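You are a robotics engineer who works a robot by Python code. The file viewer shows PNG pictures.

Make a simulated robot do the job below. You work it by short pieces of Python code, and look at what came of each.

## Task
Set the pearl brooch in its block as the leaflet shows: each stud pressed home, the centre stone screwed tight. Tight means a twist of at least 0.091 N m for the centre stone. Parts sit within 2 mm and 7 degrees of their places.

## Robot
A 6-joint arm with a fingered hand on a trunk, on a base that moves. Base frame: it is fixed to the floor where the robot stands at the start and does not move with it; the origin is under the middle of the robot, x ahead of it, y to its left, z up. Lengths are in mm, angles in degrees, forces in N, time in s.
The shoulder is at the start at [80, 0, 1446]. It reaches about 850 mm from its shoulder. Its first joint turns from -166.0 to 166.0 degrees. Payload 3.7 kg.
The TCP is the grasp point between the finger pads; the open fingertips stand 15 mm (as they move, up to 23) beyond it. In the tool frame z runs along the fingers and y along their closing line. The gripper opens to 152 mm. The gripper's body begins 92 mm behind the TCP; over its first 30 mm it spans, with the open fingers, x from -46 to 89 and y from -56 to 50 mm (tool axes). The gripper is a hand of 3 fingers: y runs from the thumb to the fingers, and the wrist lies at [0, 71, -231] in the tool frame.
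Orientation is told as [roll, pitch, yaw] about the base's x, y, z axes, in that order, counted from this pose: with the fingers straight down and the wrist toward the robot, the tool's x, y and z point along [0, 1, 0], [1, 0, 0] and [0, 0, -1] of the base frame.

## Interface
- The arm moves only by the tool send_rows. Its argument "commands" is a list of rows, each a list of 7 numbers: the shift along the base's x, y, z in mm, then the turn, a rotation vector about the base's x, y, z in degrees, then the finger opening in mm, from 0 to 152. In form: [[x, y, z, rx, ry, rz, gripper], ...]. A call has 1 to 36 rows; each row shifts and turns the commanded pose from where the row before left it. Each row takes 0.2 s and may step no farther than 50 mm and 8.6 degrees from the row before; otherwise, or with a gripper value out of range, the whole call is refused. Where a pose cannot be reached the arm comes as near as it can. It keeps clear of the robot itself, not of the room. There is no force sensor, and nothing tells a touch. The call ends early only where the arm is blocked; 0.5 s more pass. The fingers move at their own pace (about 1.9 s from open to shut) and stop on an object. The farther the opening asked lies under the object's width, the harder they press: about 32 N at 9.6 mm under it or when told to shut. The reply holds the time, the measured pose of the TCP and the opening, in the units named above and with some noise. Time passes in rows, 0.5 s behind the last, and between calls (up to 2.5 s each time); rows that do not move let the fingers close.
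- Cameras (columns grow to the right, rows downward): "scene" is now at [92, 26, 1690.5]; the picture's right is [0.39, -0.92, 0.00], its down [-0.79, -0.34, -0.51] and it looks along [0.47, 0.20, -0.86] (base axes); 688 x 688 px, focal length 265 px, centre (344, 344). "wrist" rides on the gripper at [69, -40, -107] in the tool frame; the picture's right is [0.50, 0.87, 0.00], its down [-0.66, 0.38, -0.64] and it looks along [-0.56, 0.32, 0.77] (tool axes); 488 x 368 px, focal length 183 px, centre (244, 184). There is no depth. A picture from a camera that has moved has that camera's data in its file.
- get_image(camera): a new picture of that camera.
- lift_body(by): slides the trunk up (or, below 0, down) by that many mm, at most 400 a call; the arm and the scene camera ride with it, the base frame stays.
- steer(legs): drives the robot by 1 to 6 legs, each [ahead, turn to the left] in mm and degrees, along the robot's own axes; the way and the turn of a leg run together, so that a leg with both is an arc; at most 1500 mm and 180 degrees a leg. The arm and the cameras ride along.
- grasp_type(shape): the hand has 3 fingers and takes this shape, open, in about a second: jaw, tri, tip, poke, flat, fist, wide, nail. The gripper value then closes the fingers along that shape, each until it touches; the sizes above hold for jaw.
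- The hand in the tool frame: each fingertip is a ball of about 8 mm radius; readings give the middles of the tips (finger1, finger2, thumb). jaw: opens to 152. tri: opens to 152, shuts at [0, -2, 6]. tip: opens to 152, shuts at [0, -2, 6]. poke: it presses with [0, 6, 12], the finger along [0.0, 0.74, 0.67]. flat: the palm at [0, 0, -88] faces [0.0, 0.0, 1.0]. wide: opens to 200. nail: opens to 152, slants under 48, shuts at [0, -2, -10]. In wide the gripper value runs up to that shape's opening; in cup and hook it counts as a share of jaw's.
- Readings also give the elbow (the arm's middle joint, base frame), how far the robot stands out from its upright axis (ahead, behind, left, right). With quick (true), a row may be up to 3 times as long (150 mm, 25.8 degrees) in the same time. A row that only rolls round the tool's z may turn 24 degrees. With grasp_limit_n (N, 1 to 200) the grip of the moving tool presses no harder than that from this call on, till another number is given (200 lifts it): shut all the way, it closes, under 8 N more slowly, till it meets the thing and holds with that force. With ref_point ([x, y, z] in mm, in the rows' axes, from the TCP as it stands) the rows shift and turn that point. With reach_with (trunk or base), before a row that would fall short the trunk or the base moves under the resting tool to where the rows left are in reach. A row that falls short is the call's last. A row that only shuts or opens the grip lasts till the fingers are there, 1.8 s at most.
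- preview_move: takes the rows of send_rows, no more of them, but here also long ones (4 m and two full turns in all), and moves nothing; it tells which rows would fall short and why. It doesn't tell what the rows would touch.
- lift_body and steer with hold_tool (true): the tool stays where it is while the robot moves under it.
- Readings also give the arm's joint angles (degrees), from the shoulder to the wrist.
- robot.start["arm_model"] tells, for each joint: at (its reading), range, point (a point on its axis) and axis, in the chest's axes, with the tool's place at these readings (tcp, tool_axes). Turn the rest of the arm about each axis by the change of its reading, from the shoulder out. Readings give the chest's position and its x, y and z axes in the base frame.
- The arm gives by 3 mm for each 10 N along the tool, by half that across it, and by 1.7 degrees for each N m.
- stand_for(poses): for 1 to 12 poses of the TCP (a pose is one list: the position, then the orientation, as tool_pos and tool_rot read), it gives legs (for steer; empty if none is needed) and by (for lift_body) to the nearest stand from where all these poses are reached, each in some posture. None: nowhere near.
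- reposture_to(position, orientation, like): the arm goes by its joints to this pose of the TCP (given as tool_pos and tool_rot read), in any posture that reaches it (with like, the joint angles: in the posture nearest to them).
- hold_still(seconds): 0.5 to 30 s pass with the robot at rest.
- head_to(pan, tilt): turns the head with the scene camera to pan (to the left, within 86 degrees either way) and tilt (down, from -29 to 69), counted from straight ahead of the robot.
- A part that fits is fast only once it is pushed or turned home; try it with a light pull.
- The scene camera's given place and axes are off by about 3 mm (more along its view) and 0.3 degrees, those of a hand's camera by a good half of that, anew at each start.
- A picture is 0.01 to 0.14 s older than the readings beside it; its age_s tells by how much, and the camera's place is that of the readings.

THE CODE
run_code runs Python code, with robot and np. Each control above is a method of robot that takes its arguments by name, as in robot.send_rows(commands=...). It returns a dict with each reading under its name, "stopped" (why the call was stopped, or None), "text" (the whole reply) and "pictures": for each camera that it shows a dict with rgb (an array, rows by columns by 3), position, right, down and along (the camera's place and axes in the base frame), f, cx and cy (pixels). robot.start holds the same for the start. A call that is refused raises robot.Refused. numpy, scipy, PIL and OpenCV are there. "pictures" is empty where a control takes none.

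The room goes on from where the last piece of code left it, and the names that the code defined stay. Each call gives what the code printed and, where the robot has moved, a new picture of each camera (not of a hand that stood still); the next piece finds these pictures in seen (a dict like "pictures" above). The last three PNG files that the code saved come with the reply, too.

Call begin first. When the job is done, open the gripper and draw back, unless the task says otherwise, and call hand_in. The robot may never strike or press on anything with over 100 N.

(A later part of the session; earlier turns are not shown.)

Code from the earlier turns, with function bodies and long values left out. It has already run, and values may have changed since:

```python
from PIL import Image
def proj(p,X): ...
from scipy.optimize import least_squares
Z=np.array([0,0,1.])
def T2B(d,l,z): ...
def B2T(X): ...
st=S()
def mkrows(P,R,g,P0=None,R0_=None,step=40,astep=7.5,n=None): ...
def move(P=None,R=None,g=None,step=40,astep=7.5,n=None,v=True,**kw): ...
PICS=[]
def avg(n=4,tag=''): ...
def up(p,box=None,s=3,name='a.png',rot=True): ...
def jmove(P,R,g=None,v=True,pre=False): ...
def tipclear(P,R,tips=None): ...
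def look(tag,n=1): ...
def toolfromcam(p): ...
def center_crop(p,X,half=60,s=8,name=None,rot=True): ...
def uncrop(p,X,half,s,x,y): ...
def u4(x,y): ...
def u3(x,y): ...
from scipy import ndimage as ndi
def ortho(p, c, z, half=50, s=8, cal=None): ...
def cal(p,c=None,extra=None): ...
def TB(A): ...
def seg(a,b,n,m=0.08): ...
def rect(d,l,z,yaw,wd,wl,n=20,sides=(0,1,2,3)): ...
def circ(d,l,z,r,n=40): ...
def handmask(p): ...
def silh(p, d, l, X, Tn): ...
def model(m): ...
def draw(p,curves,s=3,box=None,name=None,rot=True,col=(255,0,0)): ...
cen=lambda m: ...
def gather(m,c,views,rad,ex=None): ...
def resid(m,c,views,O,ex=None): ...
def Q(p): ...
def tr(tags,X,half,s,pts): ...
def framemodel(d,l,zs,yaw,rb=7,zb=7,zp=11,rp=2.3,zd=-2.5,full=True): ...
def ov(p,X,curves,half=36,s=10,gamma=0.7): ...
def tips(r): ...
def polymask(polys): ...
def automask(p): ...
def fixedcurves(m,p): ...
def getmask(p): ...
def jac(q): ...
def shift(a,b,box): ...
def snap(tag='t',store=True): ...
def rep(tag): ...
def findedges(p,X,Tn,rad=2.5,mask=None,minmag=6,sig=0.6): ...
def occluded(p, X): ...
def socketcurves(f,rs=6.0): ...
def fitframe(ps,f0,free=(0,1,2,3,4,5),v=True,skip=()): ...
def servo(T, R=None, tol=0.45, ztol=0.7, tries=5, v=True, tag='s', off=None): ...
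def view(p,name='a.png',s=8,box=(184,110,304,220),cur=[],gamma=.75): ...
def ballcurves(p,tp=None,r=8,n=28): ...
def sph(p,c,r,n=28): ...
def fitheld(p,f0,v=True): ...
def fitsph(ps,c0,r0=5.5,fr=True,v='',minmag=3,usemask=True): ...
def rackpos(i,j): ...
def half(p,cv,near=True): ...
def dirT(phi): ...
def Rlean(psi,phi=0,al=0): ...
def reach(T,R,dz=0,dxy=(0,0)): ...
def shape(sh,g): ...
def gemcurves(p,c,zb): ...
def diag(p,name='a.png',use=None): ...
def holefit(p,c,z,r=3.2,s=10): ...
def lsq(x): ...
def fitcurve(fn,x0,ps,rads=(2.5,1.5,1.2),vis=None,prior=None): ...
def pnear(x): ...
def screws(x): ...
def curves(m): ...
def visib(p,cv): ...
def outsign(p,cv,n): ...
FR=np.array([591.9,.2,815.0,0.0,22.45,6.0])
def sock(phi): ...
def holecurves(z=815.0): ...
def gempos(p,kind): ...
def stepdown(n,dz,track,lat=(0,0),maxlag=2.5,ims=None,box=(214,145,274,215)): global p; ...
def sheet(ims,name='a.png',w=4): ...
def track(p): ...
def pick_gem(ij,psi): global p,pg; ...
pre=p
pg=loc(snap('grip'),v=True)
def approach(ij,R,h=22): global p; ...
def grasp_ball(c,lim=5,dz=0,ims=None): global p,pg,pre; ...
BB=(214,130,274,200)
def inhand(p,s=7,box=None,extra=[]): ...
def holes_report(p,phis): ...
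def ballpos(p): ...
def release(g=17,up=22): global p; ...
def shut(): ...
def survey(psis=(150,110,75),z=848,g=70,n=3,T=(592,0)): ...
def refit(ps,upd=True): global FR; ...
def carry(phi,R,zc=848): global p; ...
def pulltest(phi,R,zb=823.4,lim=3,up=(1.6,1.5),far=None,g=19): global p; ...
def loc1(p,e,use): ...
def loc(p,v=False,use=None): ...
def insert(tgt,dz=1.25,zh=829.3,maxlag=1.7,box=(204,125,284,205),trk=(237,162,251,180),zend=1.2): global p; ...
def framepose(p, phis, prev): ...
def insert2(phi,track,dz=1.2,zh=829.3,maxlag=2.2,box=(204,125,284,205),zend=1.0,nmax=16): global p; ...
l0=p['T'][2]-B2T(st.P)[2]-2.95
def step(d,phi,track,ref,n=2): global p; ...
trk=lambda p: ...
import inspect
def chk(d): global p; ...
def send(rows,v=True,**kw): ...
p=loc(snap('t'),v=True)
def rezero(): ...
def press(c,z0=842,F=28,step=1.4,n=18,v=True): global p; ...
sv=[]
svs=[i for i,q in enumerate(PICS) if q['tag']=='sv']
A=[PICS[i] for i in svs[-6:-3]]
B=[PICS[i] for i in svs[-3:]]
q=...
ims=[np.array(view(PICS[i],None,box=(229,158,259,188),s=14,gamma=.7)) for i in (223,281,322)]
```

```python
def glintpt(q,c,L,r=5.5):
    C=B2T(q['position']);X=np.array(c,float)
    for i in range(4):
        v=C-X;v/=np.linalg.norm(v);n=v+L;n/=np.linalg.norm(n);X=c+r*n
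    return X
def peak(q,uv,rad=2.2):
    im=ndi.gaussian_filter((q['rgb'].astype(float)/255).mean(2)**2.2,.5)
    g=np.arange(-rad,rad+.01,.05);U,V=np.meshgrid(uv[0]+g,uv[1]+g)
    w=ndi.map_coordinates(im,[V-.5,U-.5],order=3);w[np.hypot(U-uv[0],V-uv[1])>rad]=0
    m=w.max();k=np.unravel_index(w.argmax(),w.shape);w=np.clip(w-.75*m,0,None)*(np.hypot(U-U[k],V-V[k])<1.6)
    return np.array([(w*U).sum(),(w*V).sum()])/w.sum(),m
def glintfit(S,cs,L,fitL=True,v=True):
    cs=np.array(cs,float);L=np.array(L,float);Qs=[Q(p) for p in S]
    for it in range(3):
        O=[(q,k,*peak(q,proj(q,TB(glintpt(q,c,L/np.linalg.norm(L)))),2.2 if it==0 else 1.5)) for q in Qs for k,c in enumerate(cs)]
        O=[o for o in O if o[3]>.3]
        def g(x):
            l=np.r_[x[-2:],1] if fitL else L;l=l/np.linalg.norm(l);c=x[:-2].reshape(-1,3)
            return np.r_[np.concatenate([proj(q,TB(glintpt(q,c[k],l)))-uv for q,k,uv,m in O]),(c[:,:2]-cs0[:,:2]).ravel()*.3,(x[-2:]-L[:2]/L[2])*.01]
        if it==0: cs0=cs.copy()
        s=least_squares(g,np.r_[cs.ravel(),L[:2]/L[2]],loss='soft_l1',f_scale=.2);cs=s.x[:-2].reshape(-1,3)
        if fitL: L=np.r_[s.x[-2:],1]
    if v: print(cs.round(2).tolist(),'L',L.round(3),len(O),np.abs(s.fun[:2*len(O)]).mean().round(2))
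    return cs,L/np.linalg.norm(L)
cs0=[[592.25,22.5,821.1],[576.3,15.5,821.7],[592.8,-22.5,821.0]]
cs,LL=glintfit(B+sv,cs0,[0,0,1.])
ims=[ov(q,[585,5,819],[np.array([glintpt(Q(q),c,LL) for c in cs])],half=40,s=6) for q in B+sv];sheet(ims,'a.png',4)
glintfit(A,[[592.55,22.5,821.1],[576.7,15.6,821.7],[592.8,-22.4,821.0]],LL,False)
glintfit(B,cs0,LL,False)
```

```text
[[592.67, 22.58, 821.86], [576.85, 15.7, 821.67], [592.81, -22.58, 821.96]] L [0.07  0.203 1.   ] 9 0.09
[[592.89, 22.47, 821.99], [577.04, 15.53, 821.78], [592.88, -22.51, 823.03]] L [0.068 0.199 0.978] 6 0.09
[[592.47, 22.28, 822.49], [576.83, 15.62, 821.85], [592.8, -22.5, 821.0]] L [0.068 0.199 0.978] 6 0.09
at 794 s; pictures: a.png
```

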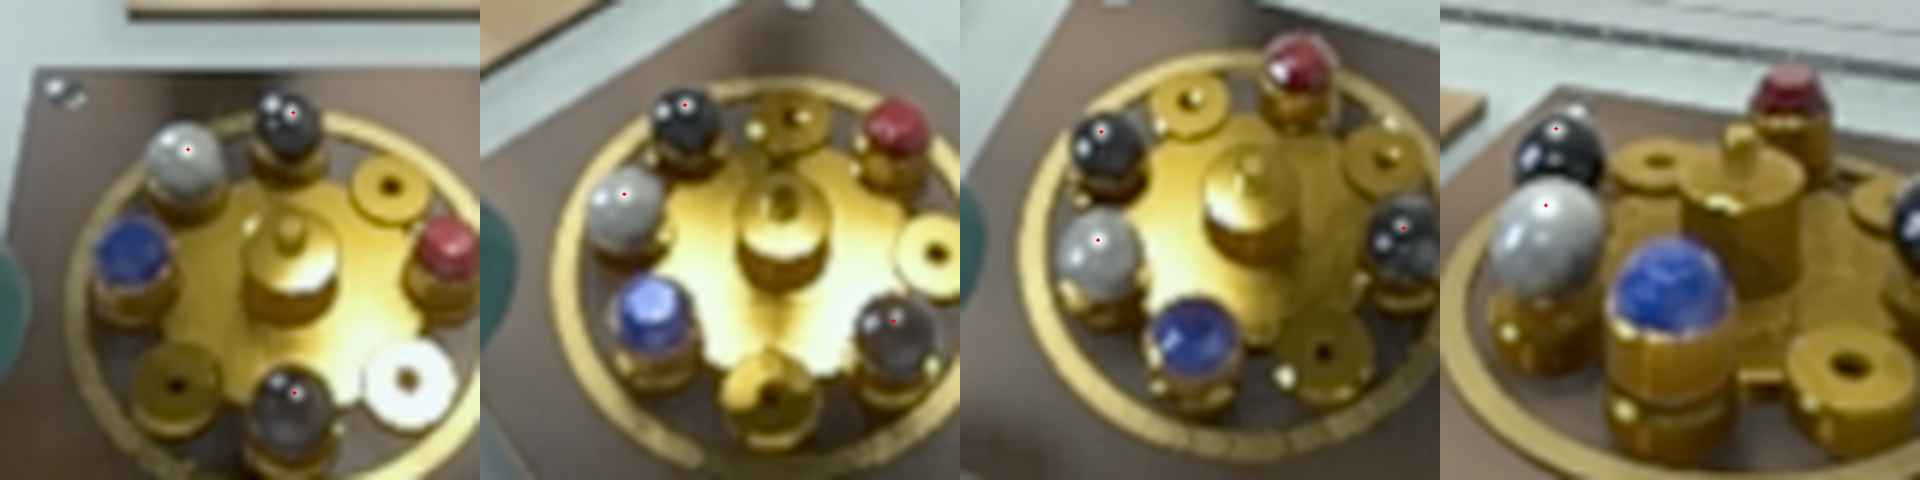

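```python
src=inspect.getsource(glintfit).replace('o[3]>.3','o[3]>.12');exec(src)
cs0=[[592.25,22.5,821.6],[576.3,15.5,821.7],[592.8,-22.5,821.6]]
cs,LL=glintfit(B+sv,cs0,LL)
glintfit(A,[[592.55,22.5,821.6],[576.7,15.6,821.7],[592.8,-22.4,821.6]],LL,False)
glintfit(B,cs0,LL,False)
for q in B+sv:
    print([ (peak(Q(q),proj(Q(q),TB(glintpt(Q(q),c,LL))),1.5)[0]-proj(Q(q),TB(glintpt(Q(q),c,LL)))).round(2).tolist() for c in cs])
```

```text
[[592.62, 22.62, 821.84], [576.81, 15.74, 821.66], [593.34, -22.39, 821.67]] L [0.086 0.191 1.   ] 12 0.14
[[592.84, 22.5, 822.0], [576.99, 15.56, 821.79], [593.09, -22.26, 822.09]] L [0.085 0.187 0.979] 8 0.15
[[592.42, 22.31, 822.49], [576.78, 15.65, 821.85], [593.26, -22.35, 821.92]] L [0.085 0.187 0.979] 9 0.14
[[0.35, 0.14], [0.07, -0.07], [0.31, -0.06]]
[[-0.28, 0.0], [-0.01, 0.1], [-0.2, 0.43]]
[[0.02, 0.25], [-0.02, 0.08], [0.35, 0.08]]
[[-0.02, -0.17], [0.02, -0.04], [-0.13, -0.08]]
at 794 s; pictures: none, as the robot has not moved
```

```python
move(st.P+Z*30,v=False)
move(T2B(600,0,885),Rlean(105),v=False)
send([[0,0,0,0,0,0,26]],v=False,grasp_limit_n=200);st.last=robot.hold_still(seconds=1.5);print(tips(st.last))
AL=16;GZ=8.8
R=Rlean(105,225,AL)
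for T in (np.r_[rackpos(3,1),815],np.r_[sock(225),830]):
    print(reach(T,R),tipclear(TB(T),R))
```

```text
('rad', [21.3, 20.3, 21.0], 'z', [6.7, 6.1, 5.6], 'op', 25.1)
(array([  17.,   34.,    0.,   53.,  -24.,  -61., -110.]), np.float64(0.0)) (array([61., 36., 39.]), array([806., 815., 807.]))
(array([  -1.,   11.,    0.,   93.,  -28.,  -84., -101.]), np.float64(0.0)) (array([149., 124., 128.]), array([821., 830., 822.]))
at 800 s; pictures: scene, wrist
```

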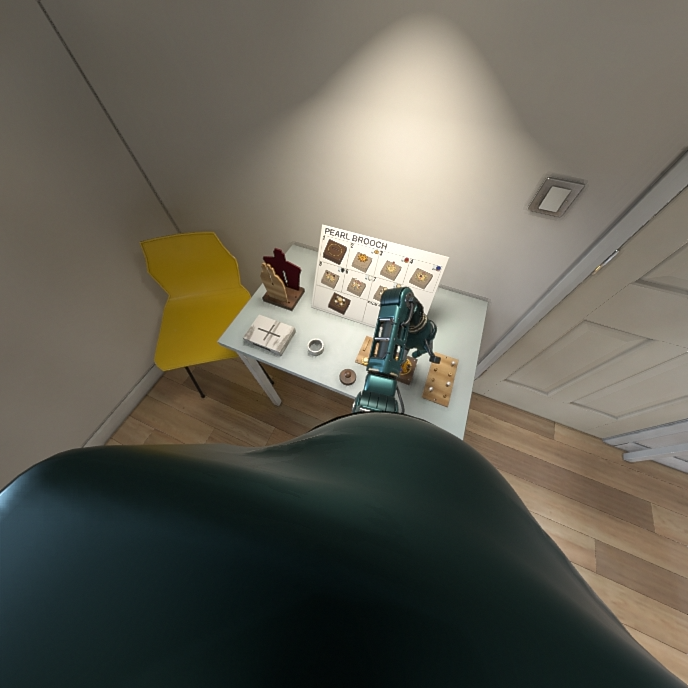

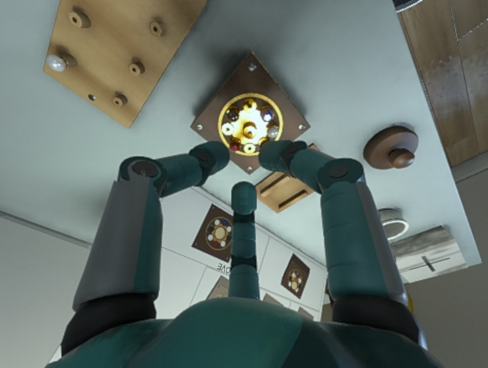

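```python
send([[0,0,0,0,0,0,20]],v=False,grasp_limit_n=200);st.last=robot.hold_still(seconds=1.2)
move(T2B(620,-150,880),R,v=False)
c=approach((3,1),R)
print(BB,c)
x=fitsph([p],c,5.5,fr=True,v='pearl')
view(p,'a.png',cur=[sph(p,c,5.5)],box=(204,130,284,210),s=8,gamma=.7)
```

```text
(214, 130, 274, 200) [ 672.84900818 -158.26067523  806.6       ]
Traceback (most recent call last):
  File "code126", line 5, in <module>
    x=fitsph([p],c,5.5,fr=True,v='pearl')
  File "code51", line 27, in fitsph
    s=least_squares(g,x,loss='cauchy',f_scale=.2);x=s.x
  File "code51", line 26, in g
    return np.r_[np.concatenate(o),(y[3]-r0)*.01]
                 ~~~~~~~~~~~~~~^^^
ValueError: need at least one array to concatenate
at 806 s; pictures: scene, wrist
```

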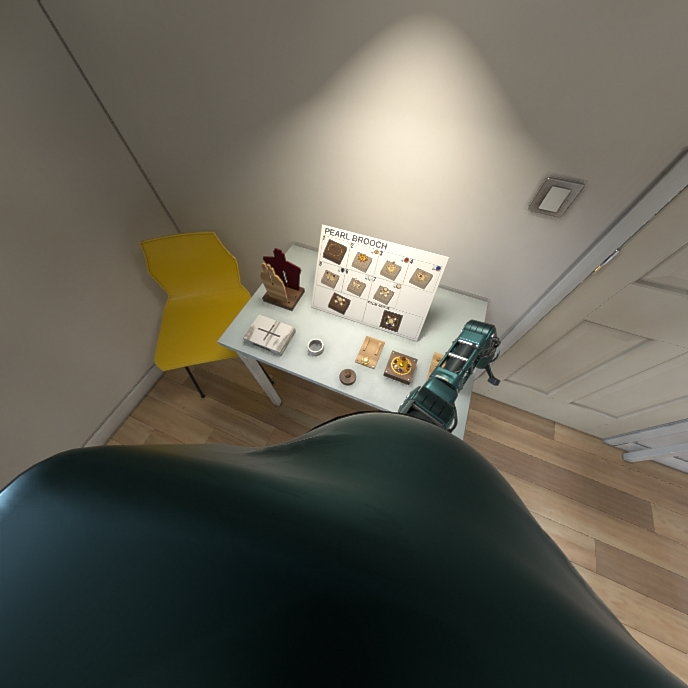

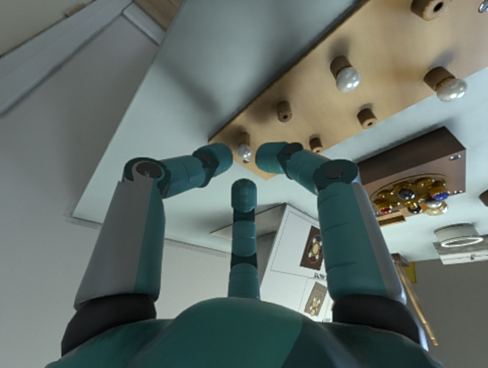

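```python
print(p['T'].round(2),p['fit'])
im0=np.array(view(p,None,cur=[sph(p,c,5.5)],box=BB,s=7,gamma=.7))
x=fitsph([p],c,5.5,fr=False,v='pearl',usemask=False)
ims=grasp_ball(c,lim=5)
OFF=pg['R'].T@(TB(c)-pg['P']);print(OFF.round(2))
st.last=robot.hold_still(seconds=4);q=loc(look('grip',2),v=True);print(tips(st.last))
sheet([im0]+ims+[np.array(view(q,None,cur=[sph(q,c,5.5)],box=BB,s=7,gamma=.6))],'a.png',4)
```

```text
[ 671.79 -160.36  829.47] (158, 0.09, 86)
pearl [ 671.62 -160.12  807.37    5.5 ] 20 0.17
pre [ 673.12 -158.04  807.09] [ 672.85 -158.26  806.6 ]
('rad', [12.5, 10.2, 11.7], 'z', [6.0, 6.3, 5.7], 'op', 7.1)
grip T [ 671.33 -159.63  815.46] rpy [-14.25  -7.91 129.15] vs cmd [-0.46 -2.05  2.58] (124, 0.1, 68)
[ 0.41 -0.33  9.08]
grip T [ 671.3  -159.62  815.57] rpy [-14.26  -7.9  129.15] vs cmd [-0.48 -2.05  2.7 ] (121, 0.1, 66)
('rad', [12.5, 10.2, 11.7], 'z', [6.0, 6.3, 5.7], 'op', 7.6)
at 818 s; pictures: scene, wrist, a.png
```

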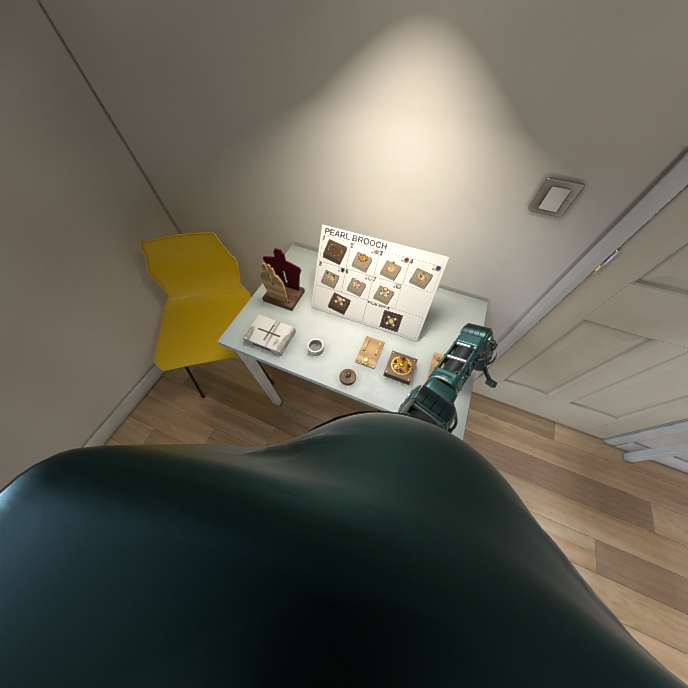

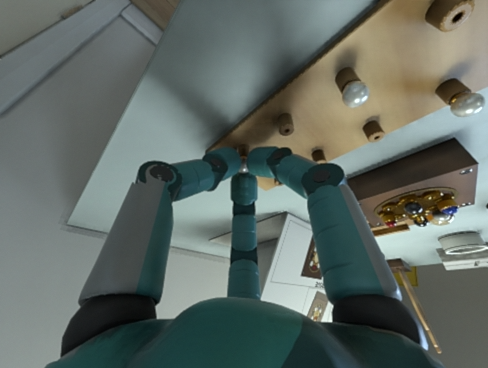

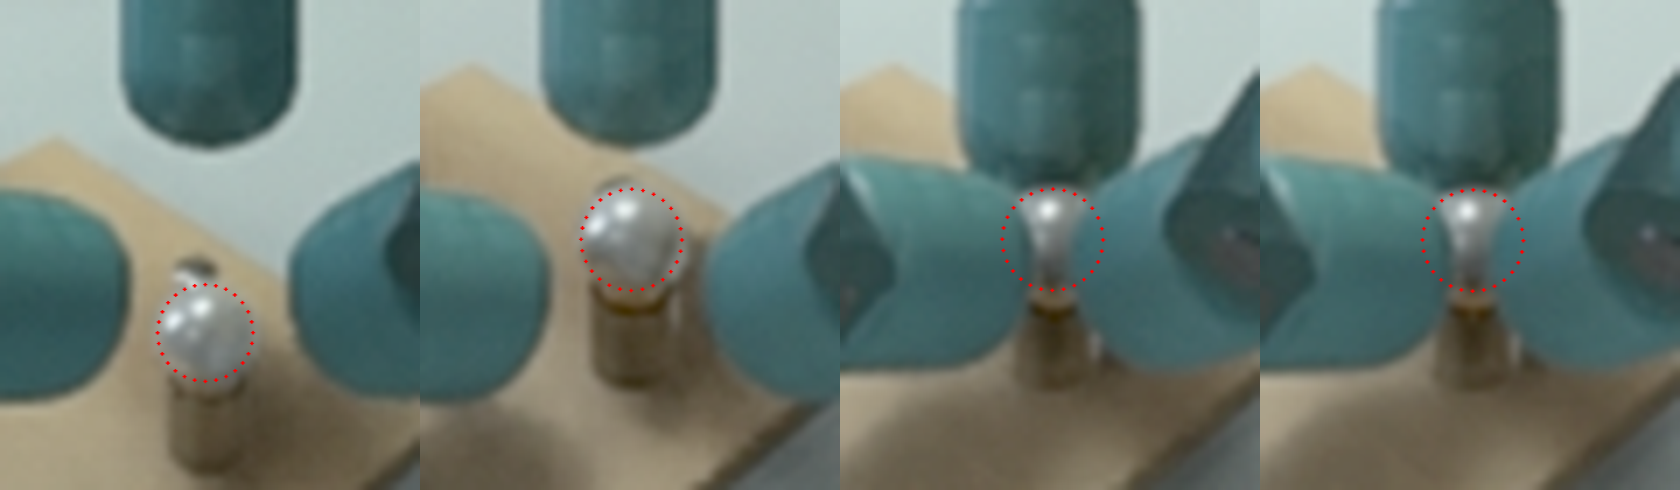

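```python
def gl(q): 
    u=proj(Q(q),TB(glintpt(Q(q),ballpos(q),LL)));pk,m=peak(Q(q),u,2.5);return (pk-u).round(2),round(m,2)
print('grip',gl(pg),gl(q))
move(st.P+Z*2.5,n=3,v=False);ims=[]
for k in range(4):
    q=loc(look('creep',2));print(st.last['time_s'],q['T'].round(2),gl(q),tips(st.last));ims.append(inhand(q))
    if k<3: robot.hold_still(seconds=8)
sheet(ims,'a.png',4)
```

```text
grip (array([0.43, 0.55]), np.float64(0.64)) (array([0.56, 0.34]), np.float64(0.62))
820.4 [ 671.28 -159.4   816.93] (array([0.5 , 0.53]), np.float64(0.61)) ('rad', [12.5, 10.2, 11.7], 'z', [6.0, 6.3, 5.7], 'op', 7.7)
829.4 [ 671.31 -159.41  816.96] (array([0.48, 0.51]), np.float64(0.65)) ('rad', [10.3, 10.2, 11.9], 'z', [6.7, 6.3, 5.4], 'op', 7.5)
838.4 [ 671.29 -159.46  816.92] (array([0.58, 0.17]), np.float64(0.59)) ('rad', [9.9, 10.2, 10.6], 'z', [5.8, 6.3, 5.4], 'op', 6.8)
847.4 [ 671.26 -159.36  816.91] (array([ 0.58, -0.12]), np.float64(0.5)) ('rad', [9.9, 10.2, 10.6], 'z', [5.8, 6.3, 5.4], 'op', 6.5)
at 847 s; pictures: scene, wrist, a.png
```

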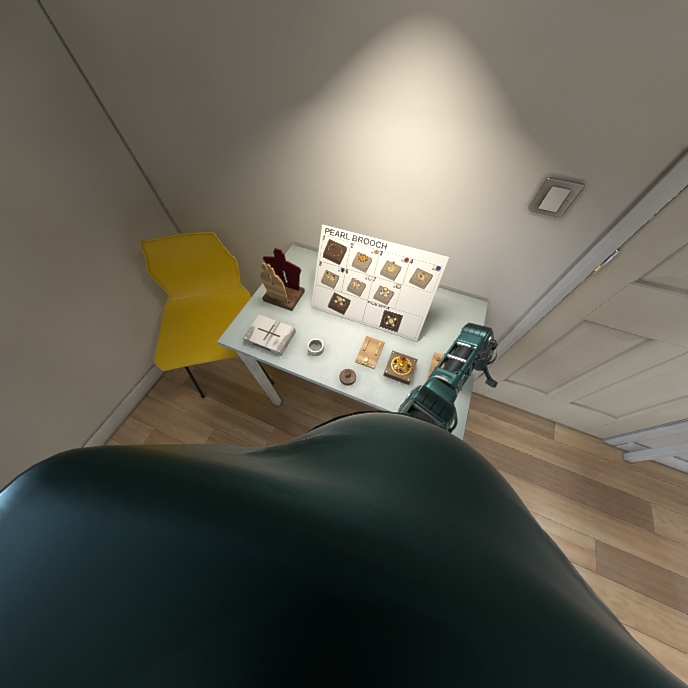

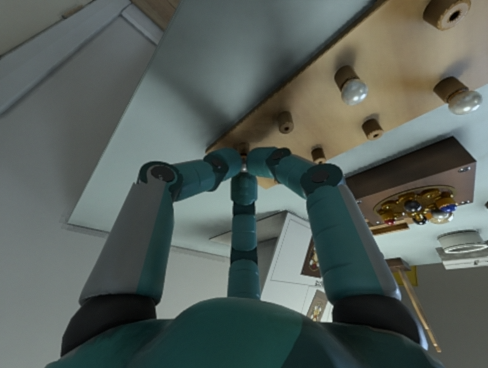

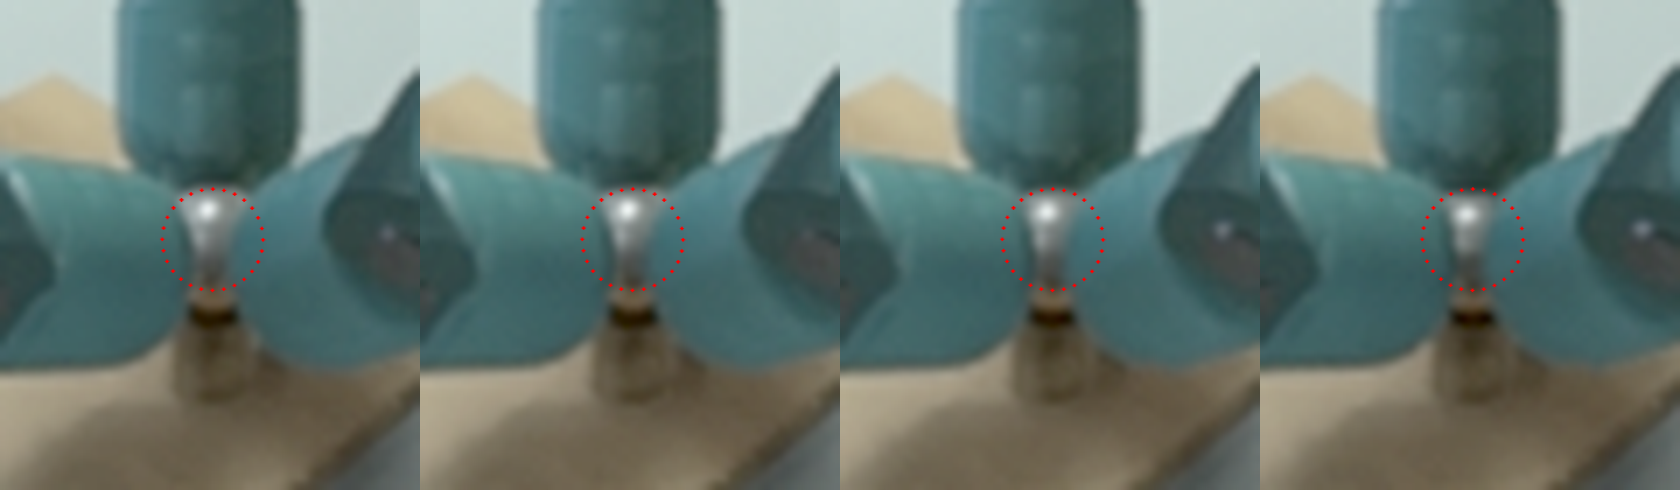

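```python
move(st.P-Z*1.6,n=2,v=False)
send([[0,0,0,0,0,0,20]],v=False,grasp_limit_n=200);st.last=robot.hold_still(seconds=1.5);p=loc(look('re',2),v=True);print(tips(st.last))
im0=np.array(view(p,None,cur=[sph(p,c,5.5)],box=BB,s=7,gamma=.7))
GZ=7.7
ims=grasp_ball(c,lim=3)
OFF=pg['R'].T@(TB(c)-pg['P']);print(OFF.round(2),gl(pg))
move(st.P+Z*2.5,n=3,v=False)
for k in range(4):
    q=loc(look('creep',2));print(st.last['time_s'],q['T'].round(2),gl(q),tips(st.last));ims.append(inhand(q))
    if k<3: robot.hold_still(seconds=6)
sheet([im0]+ims,'a.png',4)
```

```text
re T [ 671.43 -159.79  816.09] rpy [-14.23  -8.   129.16] vs cmd [-0.36 -2.21  2.31] (132, 0.1, 70)
('rad', [18.2, 17.9, 17.7], 'z', [5.4, 7.2, 6.1], 'op', 19.7)
pre [ 673.02 -158.32  806.37] [ 672.85 -158.26  806.6 ]
('rad', [11.6, 11.8, 12.5], 'z', [6.7, 6.8, 5.9], 'op', 9.0)
grip T [ 671.42 -159.73  813.77] rpy [-14.23  -8.02 129.15] vs cmd [-0.37 -2.15  2.09] (122, 0.09, 65)
[0.06 0.   7.46] (array([0.09, 0.22]), np.float64(0.66))
859.0 [ 670.92 -159.18  816.57] (array([0.41, 0.17]), np.float64(0.58)) ('rad', [11.6, 11.8, 12.5], 'z', [6.7, 6.8, 5.9], 'op', 9.4)
866.0 [ 670.94 -159.08  816.57] (array([ 0.44, -0.26]), np.float64(0.65)) ('rad', [11.6, 11.8, 11.5], 'z', [6.7, 6.8, 6.1], 'op', 8.5)
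873.0 [ 670.9  -159.09  816.58] (array([ 0.35, -0.33]), np.float64(0.7)) ('rad', [12.0, 11.8, 13.6], 'z', [6.1, 6.8, 5.9], 'op', 8.9)
880.0 [ 670.92 -159.08  816.58] (array([ 0.36, -0.67]), np.float64(0.63)) ('rad', [12.0, 10.7, 13.6], 'z', [6.1, 5.6, 5.9], 'op', 8.8)
at 880 s; pictures: scene, wrist, a.png
```

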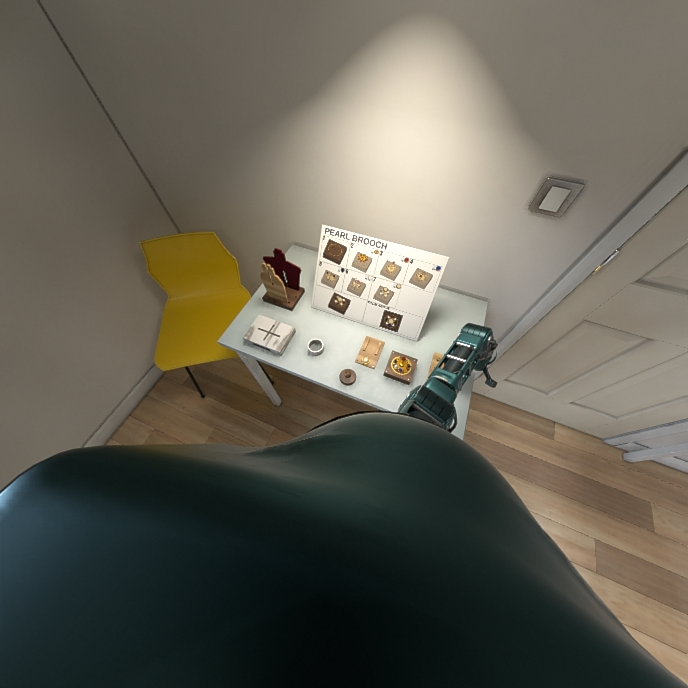

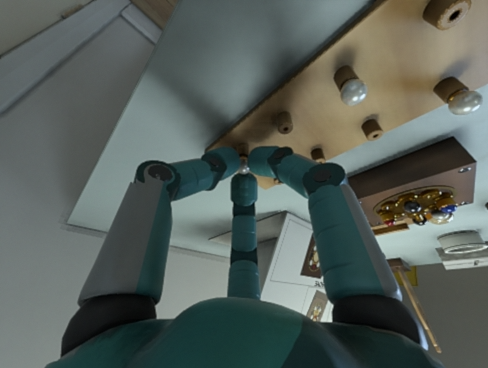

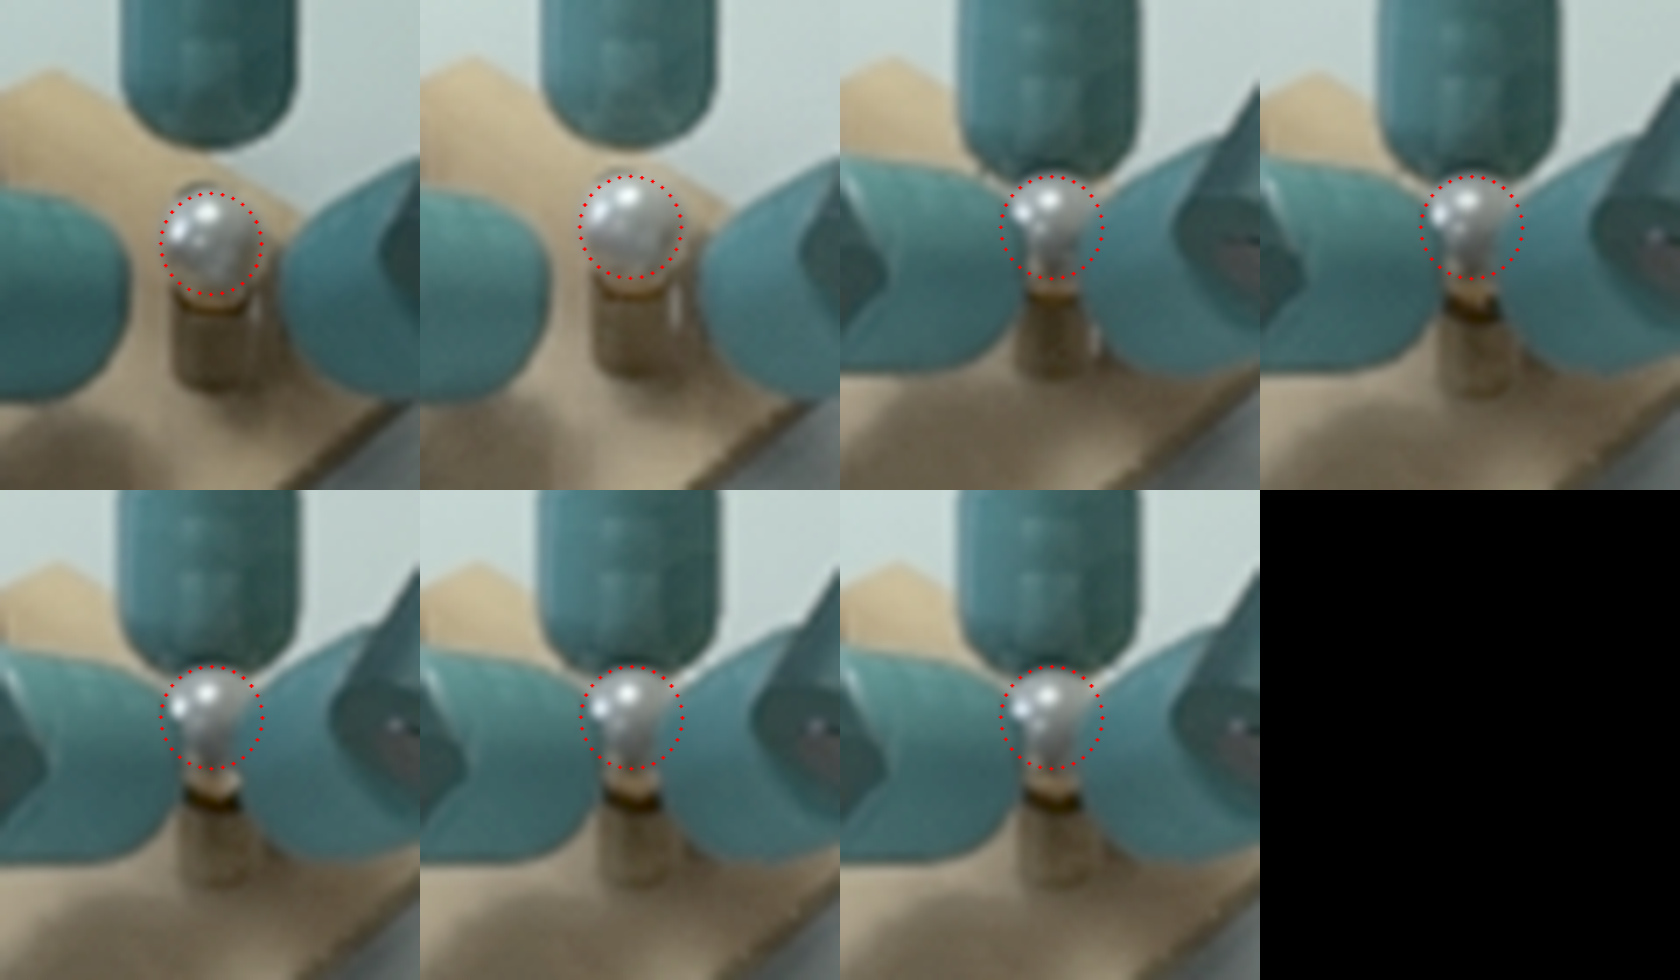

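```python
FR[[0,1,3]]=[592.65,-0.02,0.85]
move(st.P+TB([.3,-.4,-2.0]),n=2,v=False)
send([[0,0,0,0,0,0,20]],v=False,grasp_limit_n=200);st.last=robot.hold_still(seconds=1.5);p=loc(look('re',2),v=True);print(tips(st.last))
im0=np.array(view(p,None,cur=[sph(p,c,5.5)],box=BB,s=7,gamma=.7))
GZ=7.8
def grasp_ball(c,lim=4,dz=0):
    global p,pg,pre,OFF,G0
    off=np.array([0,0,GZ]);move(st.P-Z*(B2T(p['P']+p['R']@off)[2]-c[2]-dz),n=5,v=False)
    pre=p=servo(c+[0,0,dz],off=off,tol=.5,ztol=.45,v=False,tries=8);print('pre',B2T(p['P']+p['R']@off).round(2),c.round(2))
    ims=[np.array(view(p,None,cur=[sph(p,c,5.5)],box=BB,s=7,gamma=.6))]
    send([[0,0,0,0,0,0,0]],grasp_limit_n=lim,v=False);st.last=robot.hold_still(seconds=1.0)
    pg=loc(look('grip',1),v=True);OFF=pg['R'].T@(TB(c)-pg['P']);G0=gl(pg)[0];print(OFF.round(2),G0,tips(st.last))
    ims.append(np.array(view(pg,None,cur=[sph(pg,c,5.5)],box=BB,s=7,gamma=.6)));return ims
def carry(phi,R,zc=846,zh=833):
    global p
    move(st.P+Z*9,n=3,v=False);p=loc(snap('lift'));print('lifted',tips(st.last),gl(p));ims.append(inhand(p));assert st.last['opening']>5.5
    b=ballpos(p);P1=st.P+Z*(zc-b[2]);Tt=np.r_[sock(phi),zc]-B2T(R@OFF);P2=TB(Tt+[1.5,2,-2.5])
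    r1=mkrows(P1,st.R,0,step=12);r2=mkrows(P2,R,0,P0=P1,step=22,astep=6)
    send(r1+r2,v=False)
    p=loc(snap('over'),v=True);print(tips(st.last),gl(p));ims.append(inhand(p));assert st.last['opening']>5.5
    b=ballpos(p);e=np.r_[sock(phi),zh]-b;assert np.hypot(*e[:2])<4
    move(st.P+TB(e),n=3,v=False)
    p=loc(look('over',1),v=True);print(ballpos(p)-[*sock(phi),821.7],tips(st.last),gl(p),st.last['time_s'])
    view(p,'b.png',box=(199,115,289,205),s=10,gamma=.6,cur=holecurves()+[sph(p,ballpos(p),5.5),ballpos(p)[None]-np.outer([7,9,11.3],Z)])
ims=[im0]+grasp_ball(c,lim=4)
assert 7<OFF[2]<8.5
carry(225,R);sheet(ims,'a.png',5)
```

```text
re T [ 671.59 -160.14  814.45] rpy [-14.22  -8.01 129.13] vs cmd [-0.5  -2.16  2.28] (134, 0.1, 70)
('rad', [17.5, 18.5, 18.1], 'z', [6.0, 5.7, 6.1], 'op', 20.9)
pre [ 673.01 -158.68  806.17] [ 672.85 -158.26  806.6 ]
grip T [ 671.26 -160.17  813.63] rpy [-14.29  -7.9  129.06] vs cmd [-0.83 -2.19  1.82] (124, 0.09, 65)
[-0.23  0.41  7.45] [0.58 0.73] ('rad', [11.0, 13.4, 12.1], 'z', [6.6, 5.7, 5.7], 'op', 6.6)
lifted ('rad', [11.0, 13.4, 12.1], 'z', [6.6, 5.7, 5.7], 'op', 6.6) (array([0.57, 0.73]), np.float64(0.73))
over T [575.21 -17.39 852.05] rpy [-14.2   -7.93 129.14] vs cmd [-1.75 -1.36  1.5 ] (105, 0.07, 60)
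('rad', [11.0, 13.4, 12.1], 'z', [6.6, 5.7, 5.7], 'op', 6.6) (array([-0.32,  0.67]), np.float64(0.48))
over T [576.71 -17.98 840.23] rpy [-14.21  -8.01 129.15] vs cmd [-0.48 -1.3   1.69] (143, 0.11, 69)
[ 1.27159737  0.06895834 11.49172581] ('rad', [11.0, 13.4, 12.1], 'z', [6.6, 5.7, 5.7], 'op', 6.6) (array([-0.32,  0.67]), np.float64(0.56)) 893.5
at 893 s; pictures: scene, wrist, b.png
```

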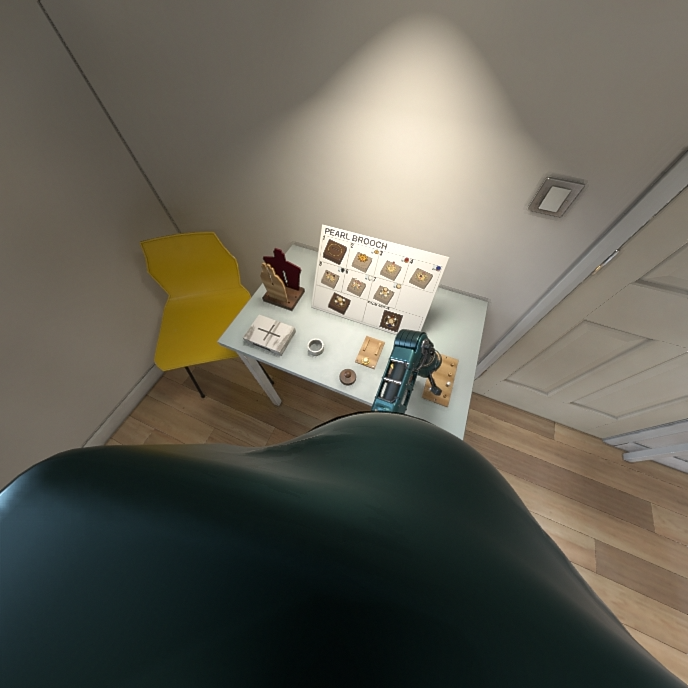

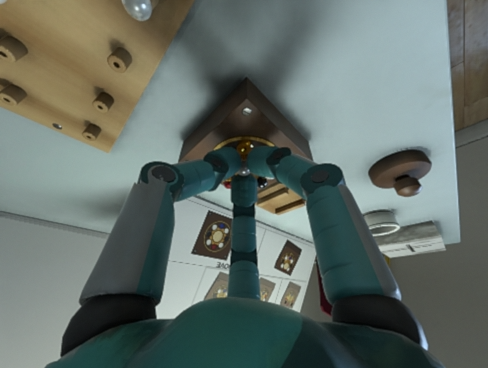

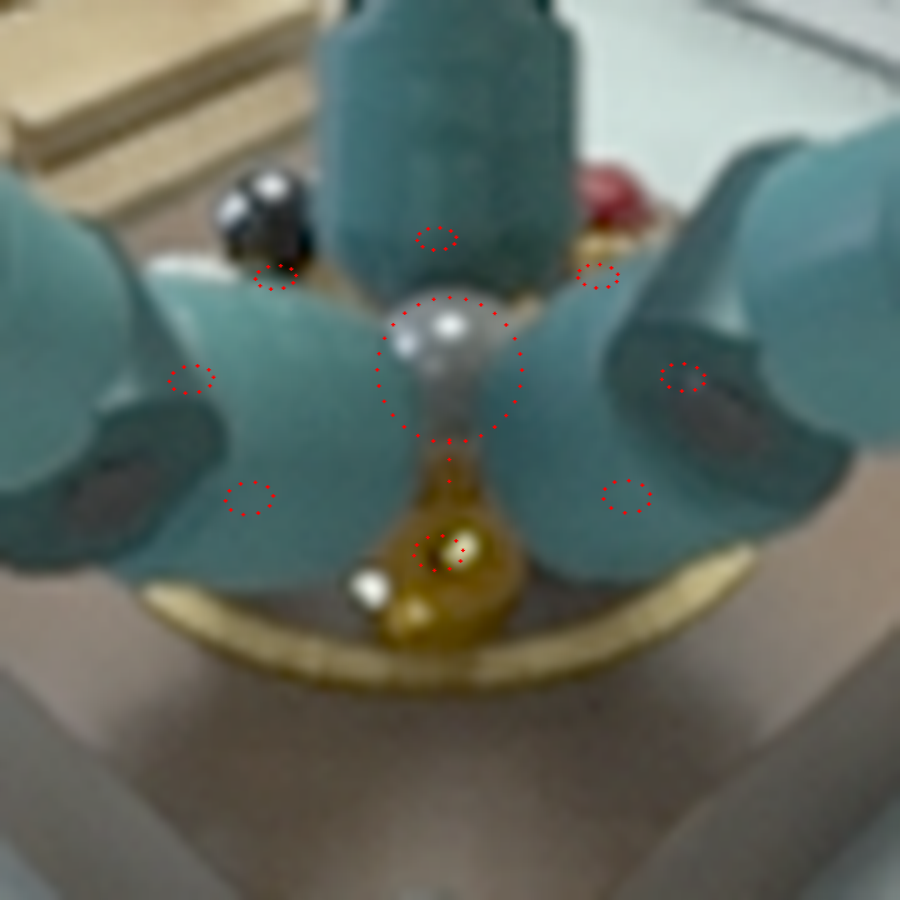

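```python
sheet(ims,'a.png',3)
cur=[circ(*sock(225),815,6),circ(*sock(225),815,2,10),sph(p,[592.3,22.5,821.2],5.5),half(p,circ(592.2,.5,811.3,33,90)),half(p,circ(592.2,.5,811.3,30,90))]
view(p,'b.png',box=(214,125,274,195),s=14,gamma=.6,cur=cur)
Image.fromarray(ortho(Q(p),sock(225),815,10,30)).save('c.png')
```

```text
at 893 s; pictures: a.png, b.png, c.png
```

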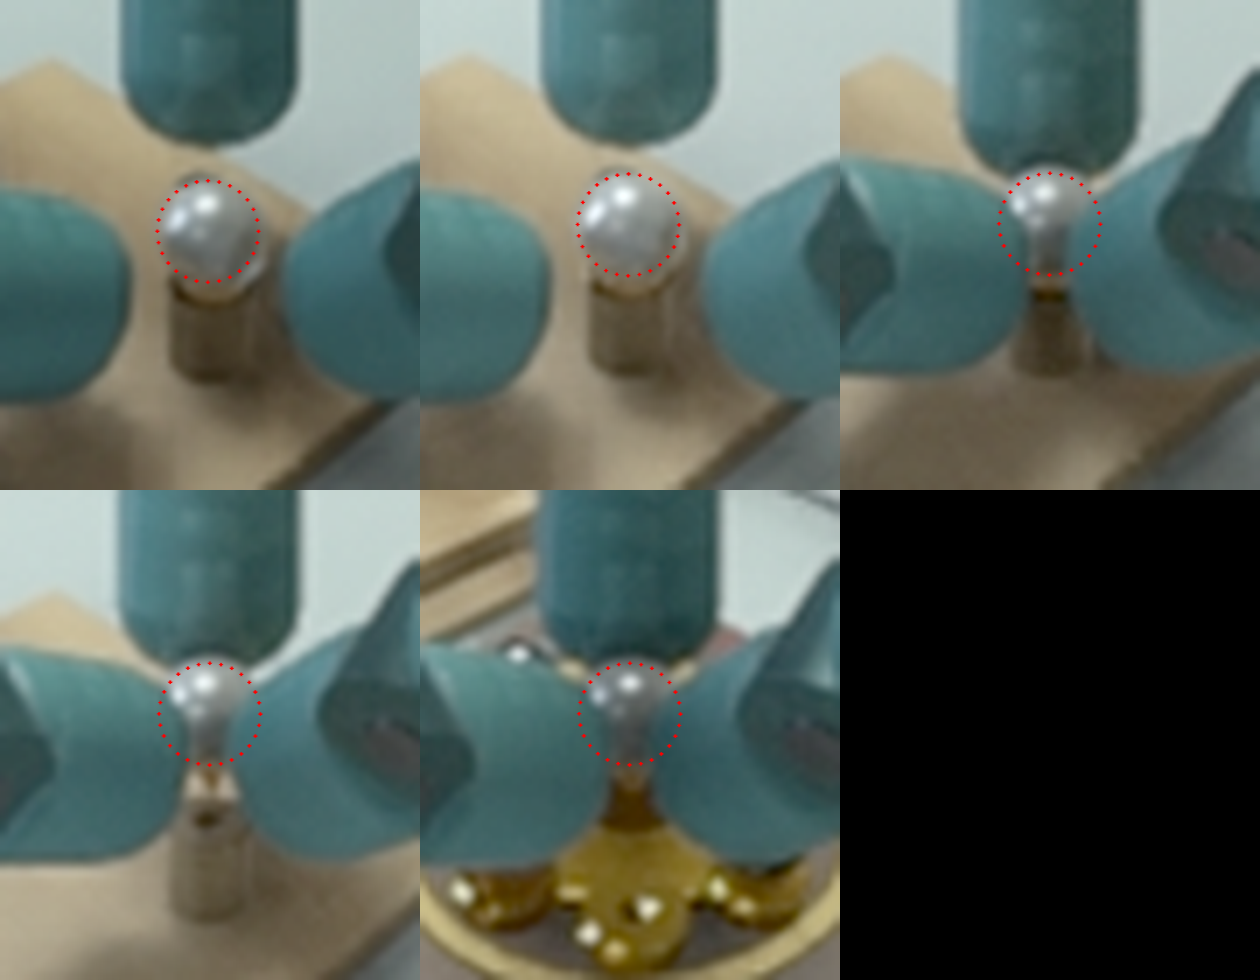

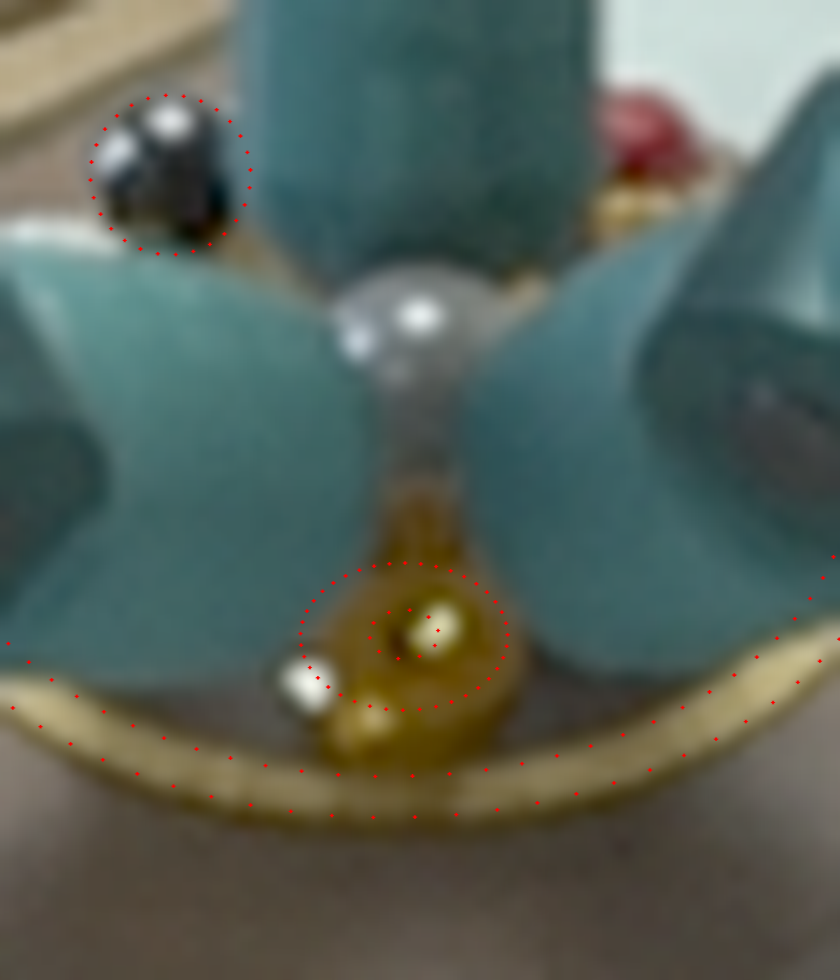

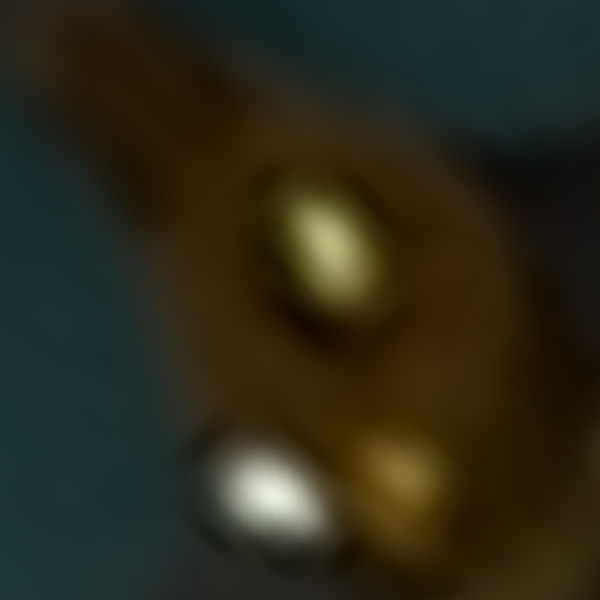

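```python
def lower(tgt,zh=828.2,dz=1.2,zend=823.6,maxlag=1.3,nmax=12,box=(219,135,269,190),tol=.5):
    global p,l0
    tgt=np.array(tgt);p=loc(snap('ins'));b=ballpos(p);lags=[p['T'][2]-B2T(st.P)[2]];out=[];hold=0
    move(st.P+TB(np.r_[tgt,zh]-b),n=3,v=False)
    for k in range(nmax):
        p=loc(snap('ins'));b=ballpos(p);e=b[:2]-tgt;lag=p['T'][2]-B2T(st.P)[2]
        if b[2]>827: lags.append(lag)
        l0=np.median(lags)
        print(st.last['time_s'],e.round(2),b[2].round(2),'lag',(lag-l0).round(2),gl(p)[0],tips(st.last)[1],st.last['opening'],p['fit'])
        out.append(np.array(view(p,None,box=box,s=6,gamma=.6,cur=[circ(*tgt,815,6,16)])))
        if (lag-l0>maxlag and b[2]<827.2) or b[2]<zend: break
        d=np.array([0,0,-dz])
        if b[2]>826.3 and np.hypot(*e)>tol and hold<5:
            d[:2]=-e*.75
            if b[2]<828: d[2]=0 if b[2]>827 else .7;hold+=1
        move(st.P+TB(d),n=1,v=False)
    return out
tgt=sock(225)+[.45,-.45]
ims=lower(tgt);sheet(ims,'a.png',5)
```

```text
894.3 [-0.17 -0.02] 828.44 lag 0.12 [-0.54  0.75] [11.0, 13.4, 12.1] 6.7 (142, 0.09, 76)
894.8 [-0.27  0.02] 827.2 lag 0.0 [-0.6   0.75] [11.0, 13.4, 12.1] 6.8 (141, 0.09, 75)
895.3 [-0.05  0.01] 825.97 lag -0.02 [-0.59  0.76] [11.0, 13.4, 12.1] 6.8 (135, 0.09, 69)
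895.9 [-0.08 -0.02] 824.79 lag -0.01 [-0.54  0.74] [11.0, 13.4, 12.1] 6.8 (135, 0.08, 71)
896.4 [-0.08  0.08] 824.07 lag 0.47 [1.91 0.59] [8.5, 9.9, 10.0] 6.9 (131, 0.1, 65)
896.7 [-0.2  -0.03] 823.99 lag 1.59 [1.88 0.5 ] [8.5, 9.9, 10.0] 7.0 (127, 0.09, 65)
at 897 s; pictures: scene, wrist, a.png
```

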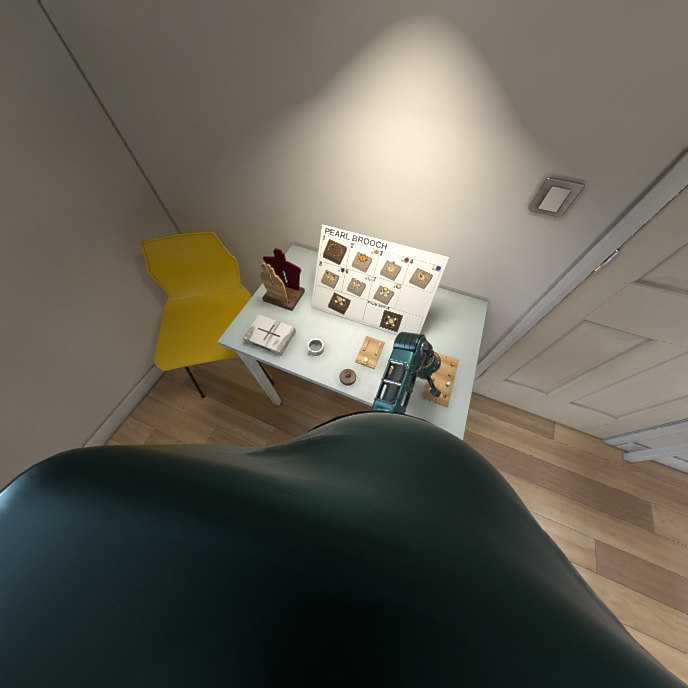

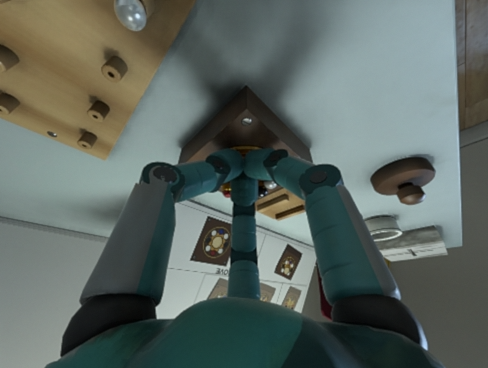

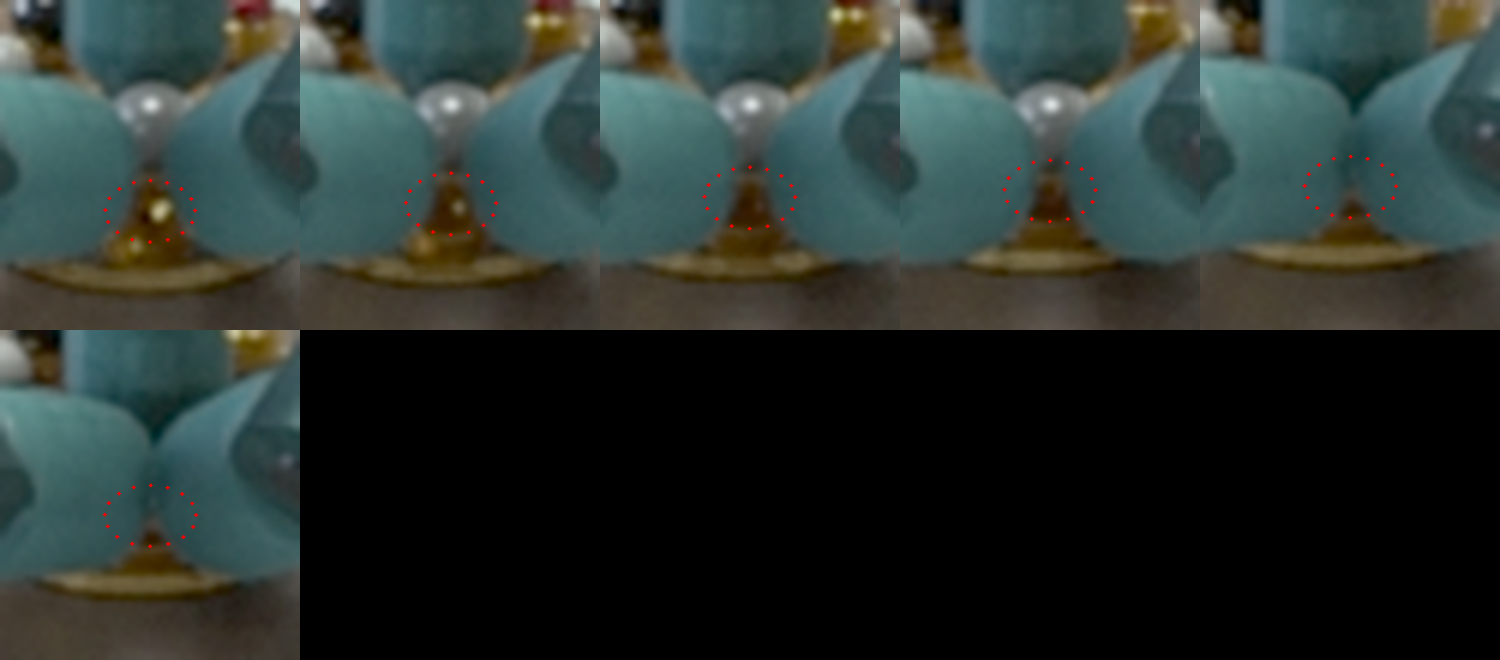

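```python
p=loc(look('chk',2),v=True);print(tips(st.last))
ims=[np.array(view(p,None,box=(204,120,284,200),s=6,gamma=.5,cur=[sph(p,[*tgt,821.7],5.5)]))]
move(st.P+Z*2,n=2,v=False)
send([[0,0,0,0,0,0,11]],v=False);st.last=robot.hold_still(seconds=1)
for dz in (0,3,5,12):
    if dz: move(st.P+Z*dz,n=3,v=False)
    p=loc(look('chk',1),v=True);print(tips(st.last))
    ims.append(np.array(view(p,None,box=(204,120,284,200),s=6,gamma=.5,cur=[sph(p,[*tgt,821.7],5.5)])))
sheet(ims,'a.png',3)
```

```text
chk T [575.25 -18.49 830.07] rpy [-14.18  -8.06 129.23] vs cmd [-1.11 -1.3   2.53] (128, 0.07, 69)
('rad', [8.0, 8.7, 7.1], 'z', [3.8, 3.5, 3.9], 'op', 7.0)
chk T [575.68 -19.1  831.75] rpy [-14.18  -8.01 129.18] vs cmd [-0.68 -1.9   2.21] (134, 0.09, 69)
('rad', [8.8, 10.6, 9.3], 'z', [4.7, 4.4, 4.5], 'op', 9.8)
chk T [575.6  -19.02 834.84] rpy [-14.25  -7.95 129.16] vs cmd [-0.76 -1.82  2.31] (144, 0.1, 74)
('rad', [13.2, 13.0, 14.0], 'z', [6.1, 6.0, 6.2], 'op', 9.8)
chk T [575.69 -19.1  839.62] rpy [-14.2   -8.05 129.2 ] vs cmd [-0.67 -1.91  2.08] (150, 0.1, 76)
('rad', [13.2, 13.0, 14.0], 'z', [6.1, 6.0, 6.2], 'op', 9.8)
chk T [576.27 -18.7  850.96] rpy [-14.28  -7.96 129.21] vs cmd [-0.09 -1.5   1.42] (131, 0.08, 72)
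('rad', [13.2, 13.0, 14.0], 'z', [6.1, 6.0, 6.2], 'op', 9.8)
at 905 s; pictures: scene, wrist, a.png
```

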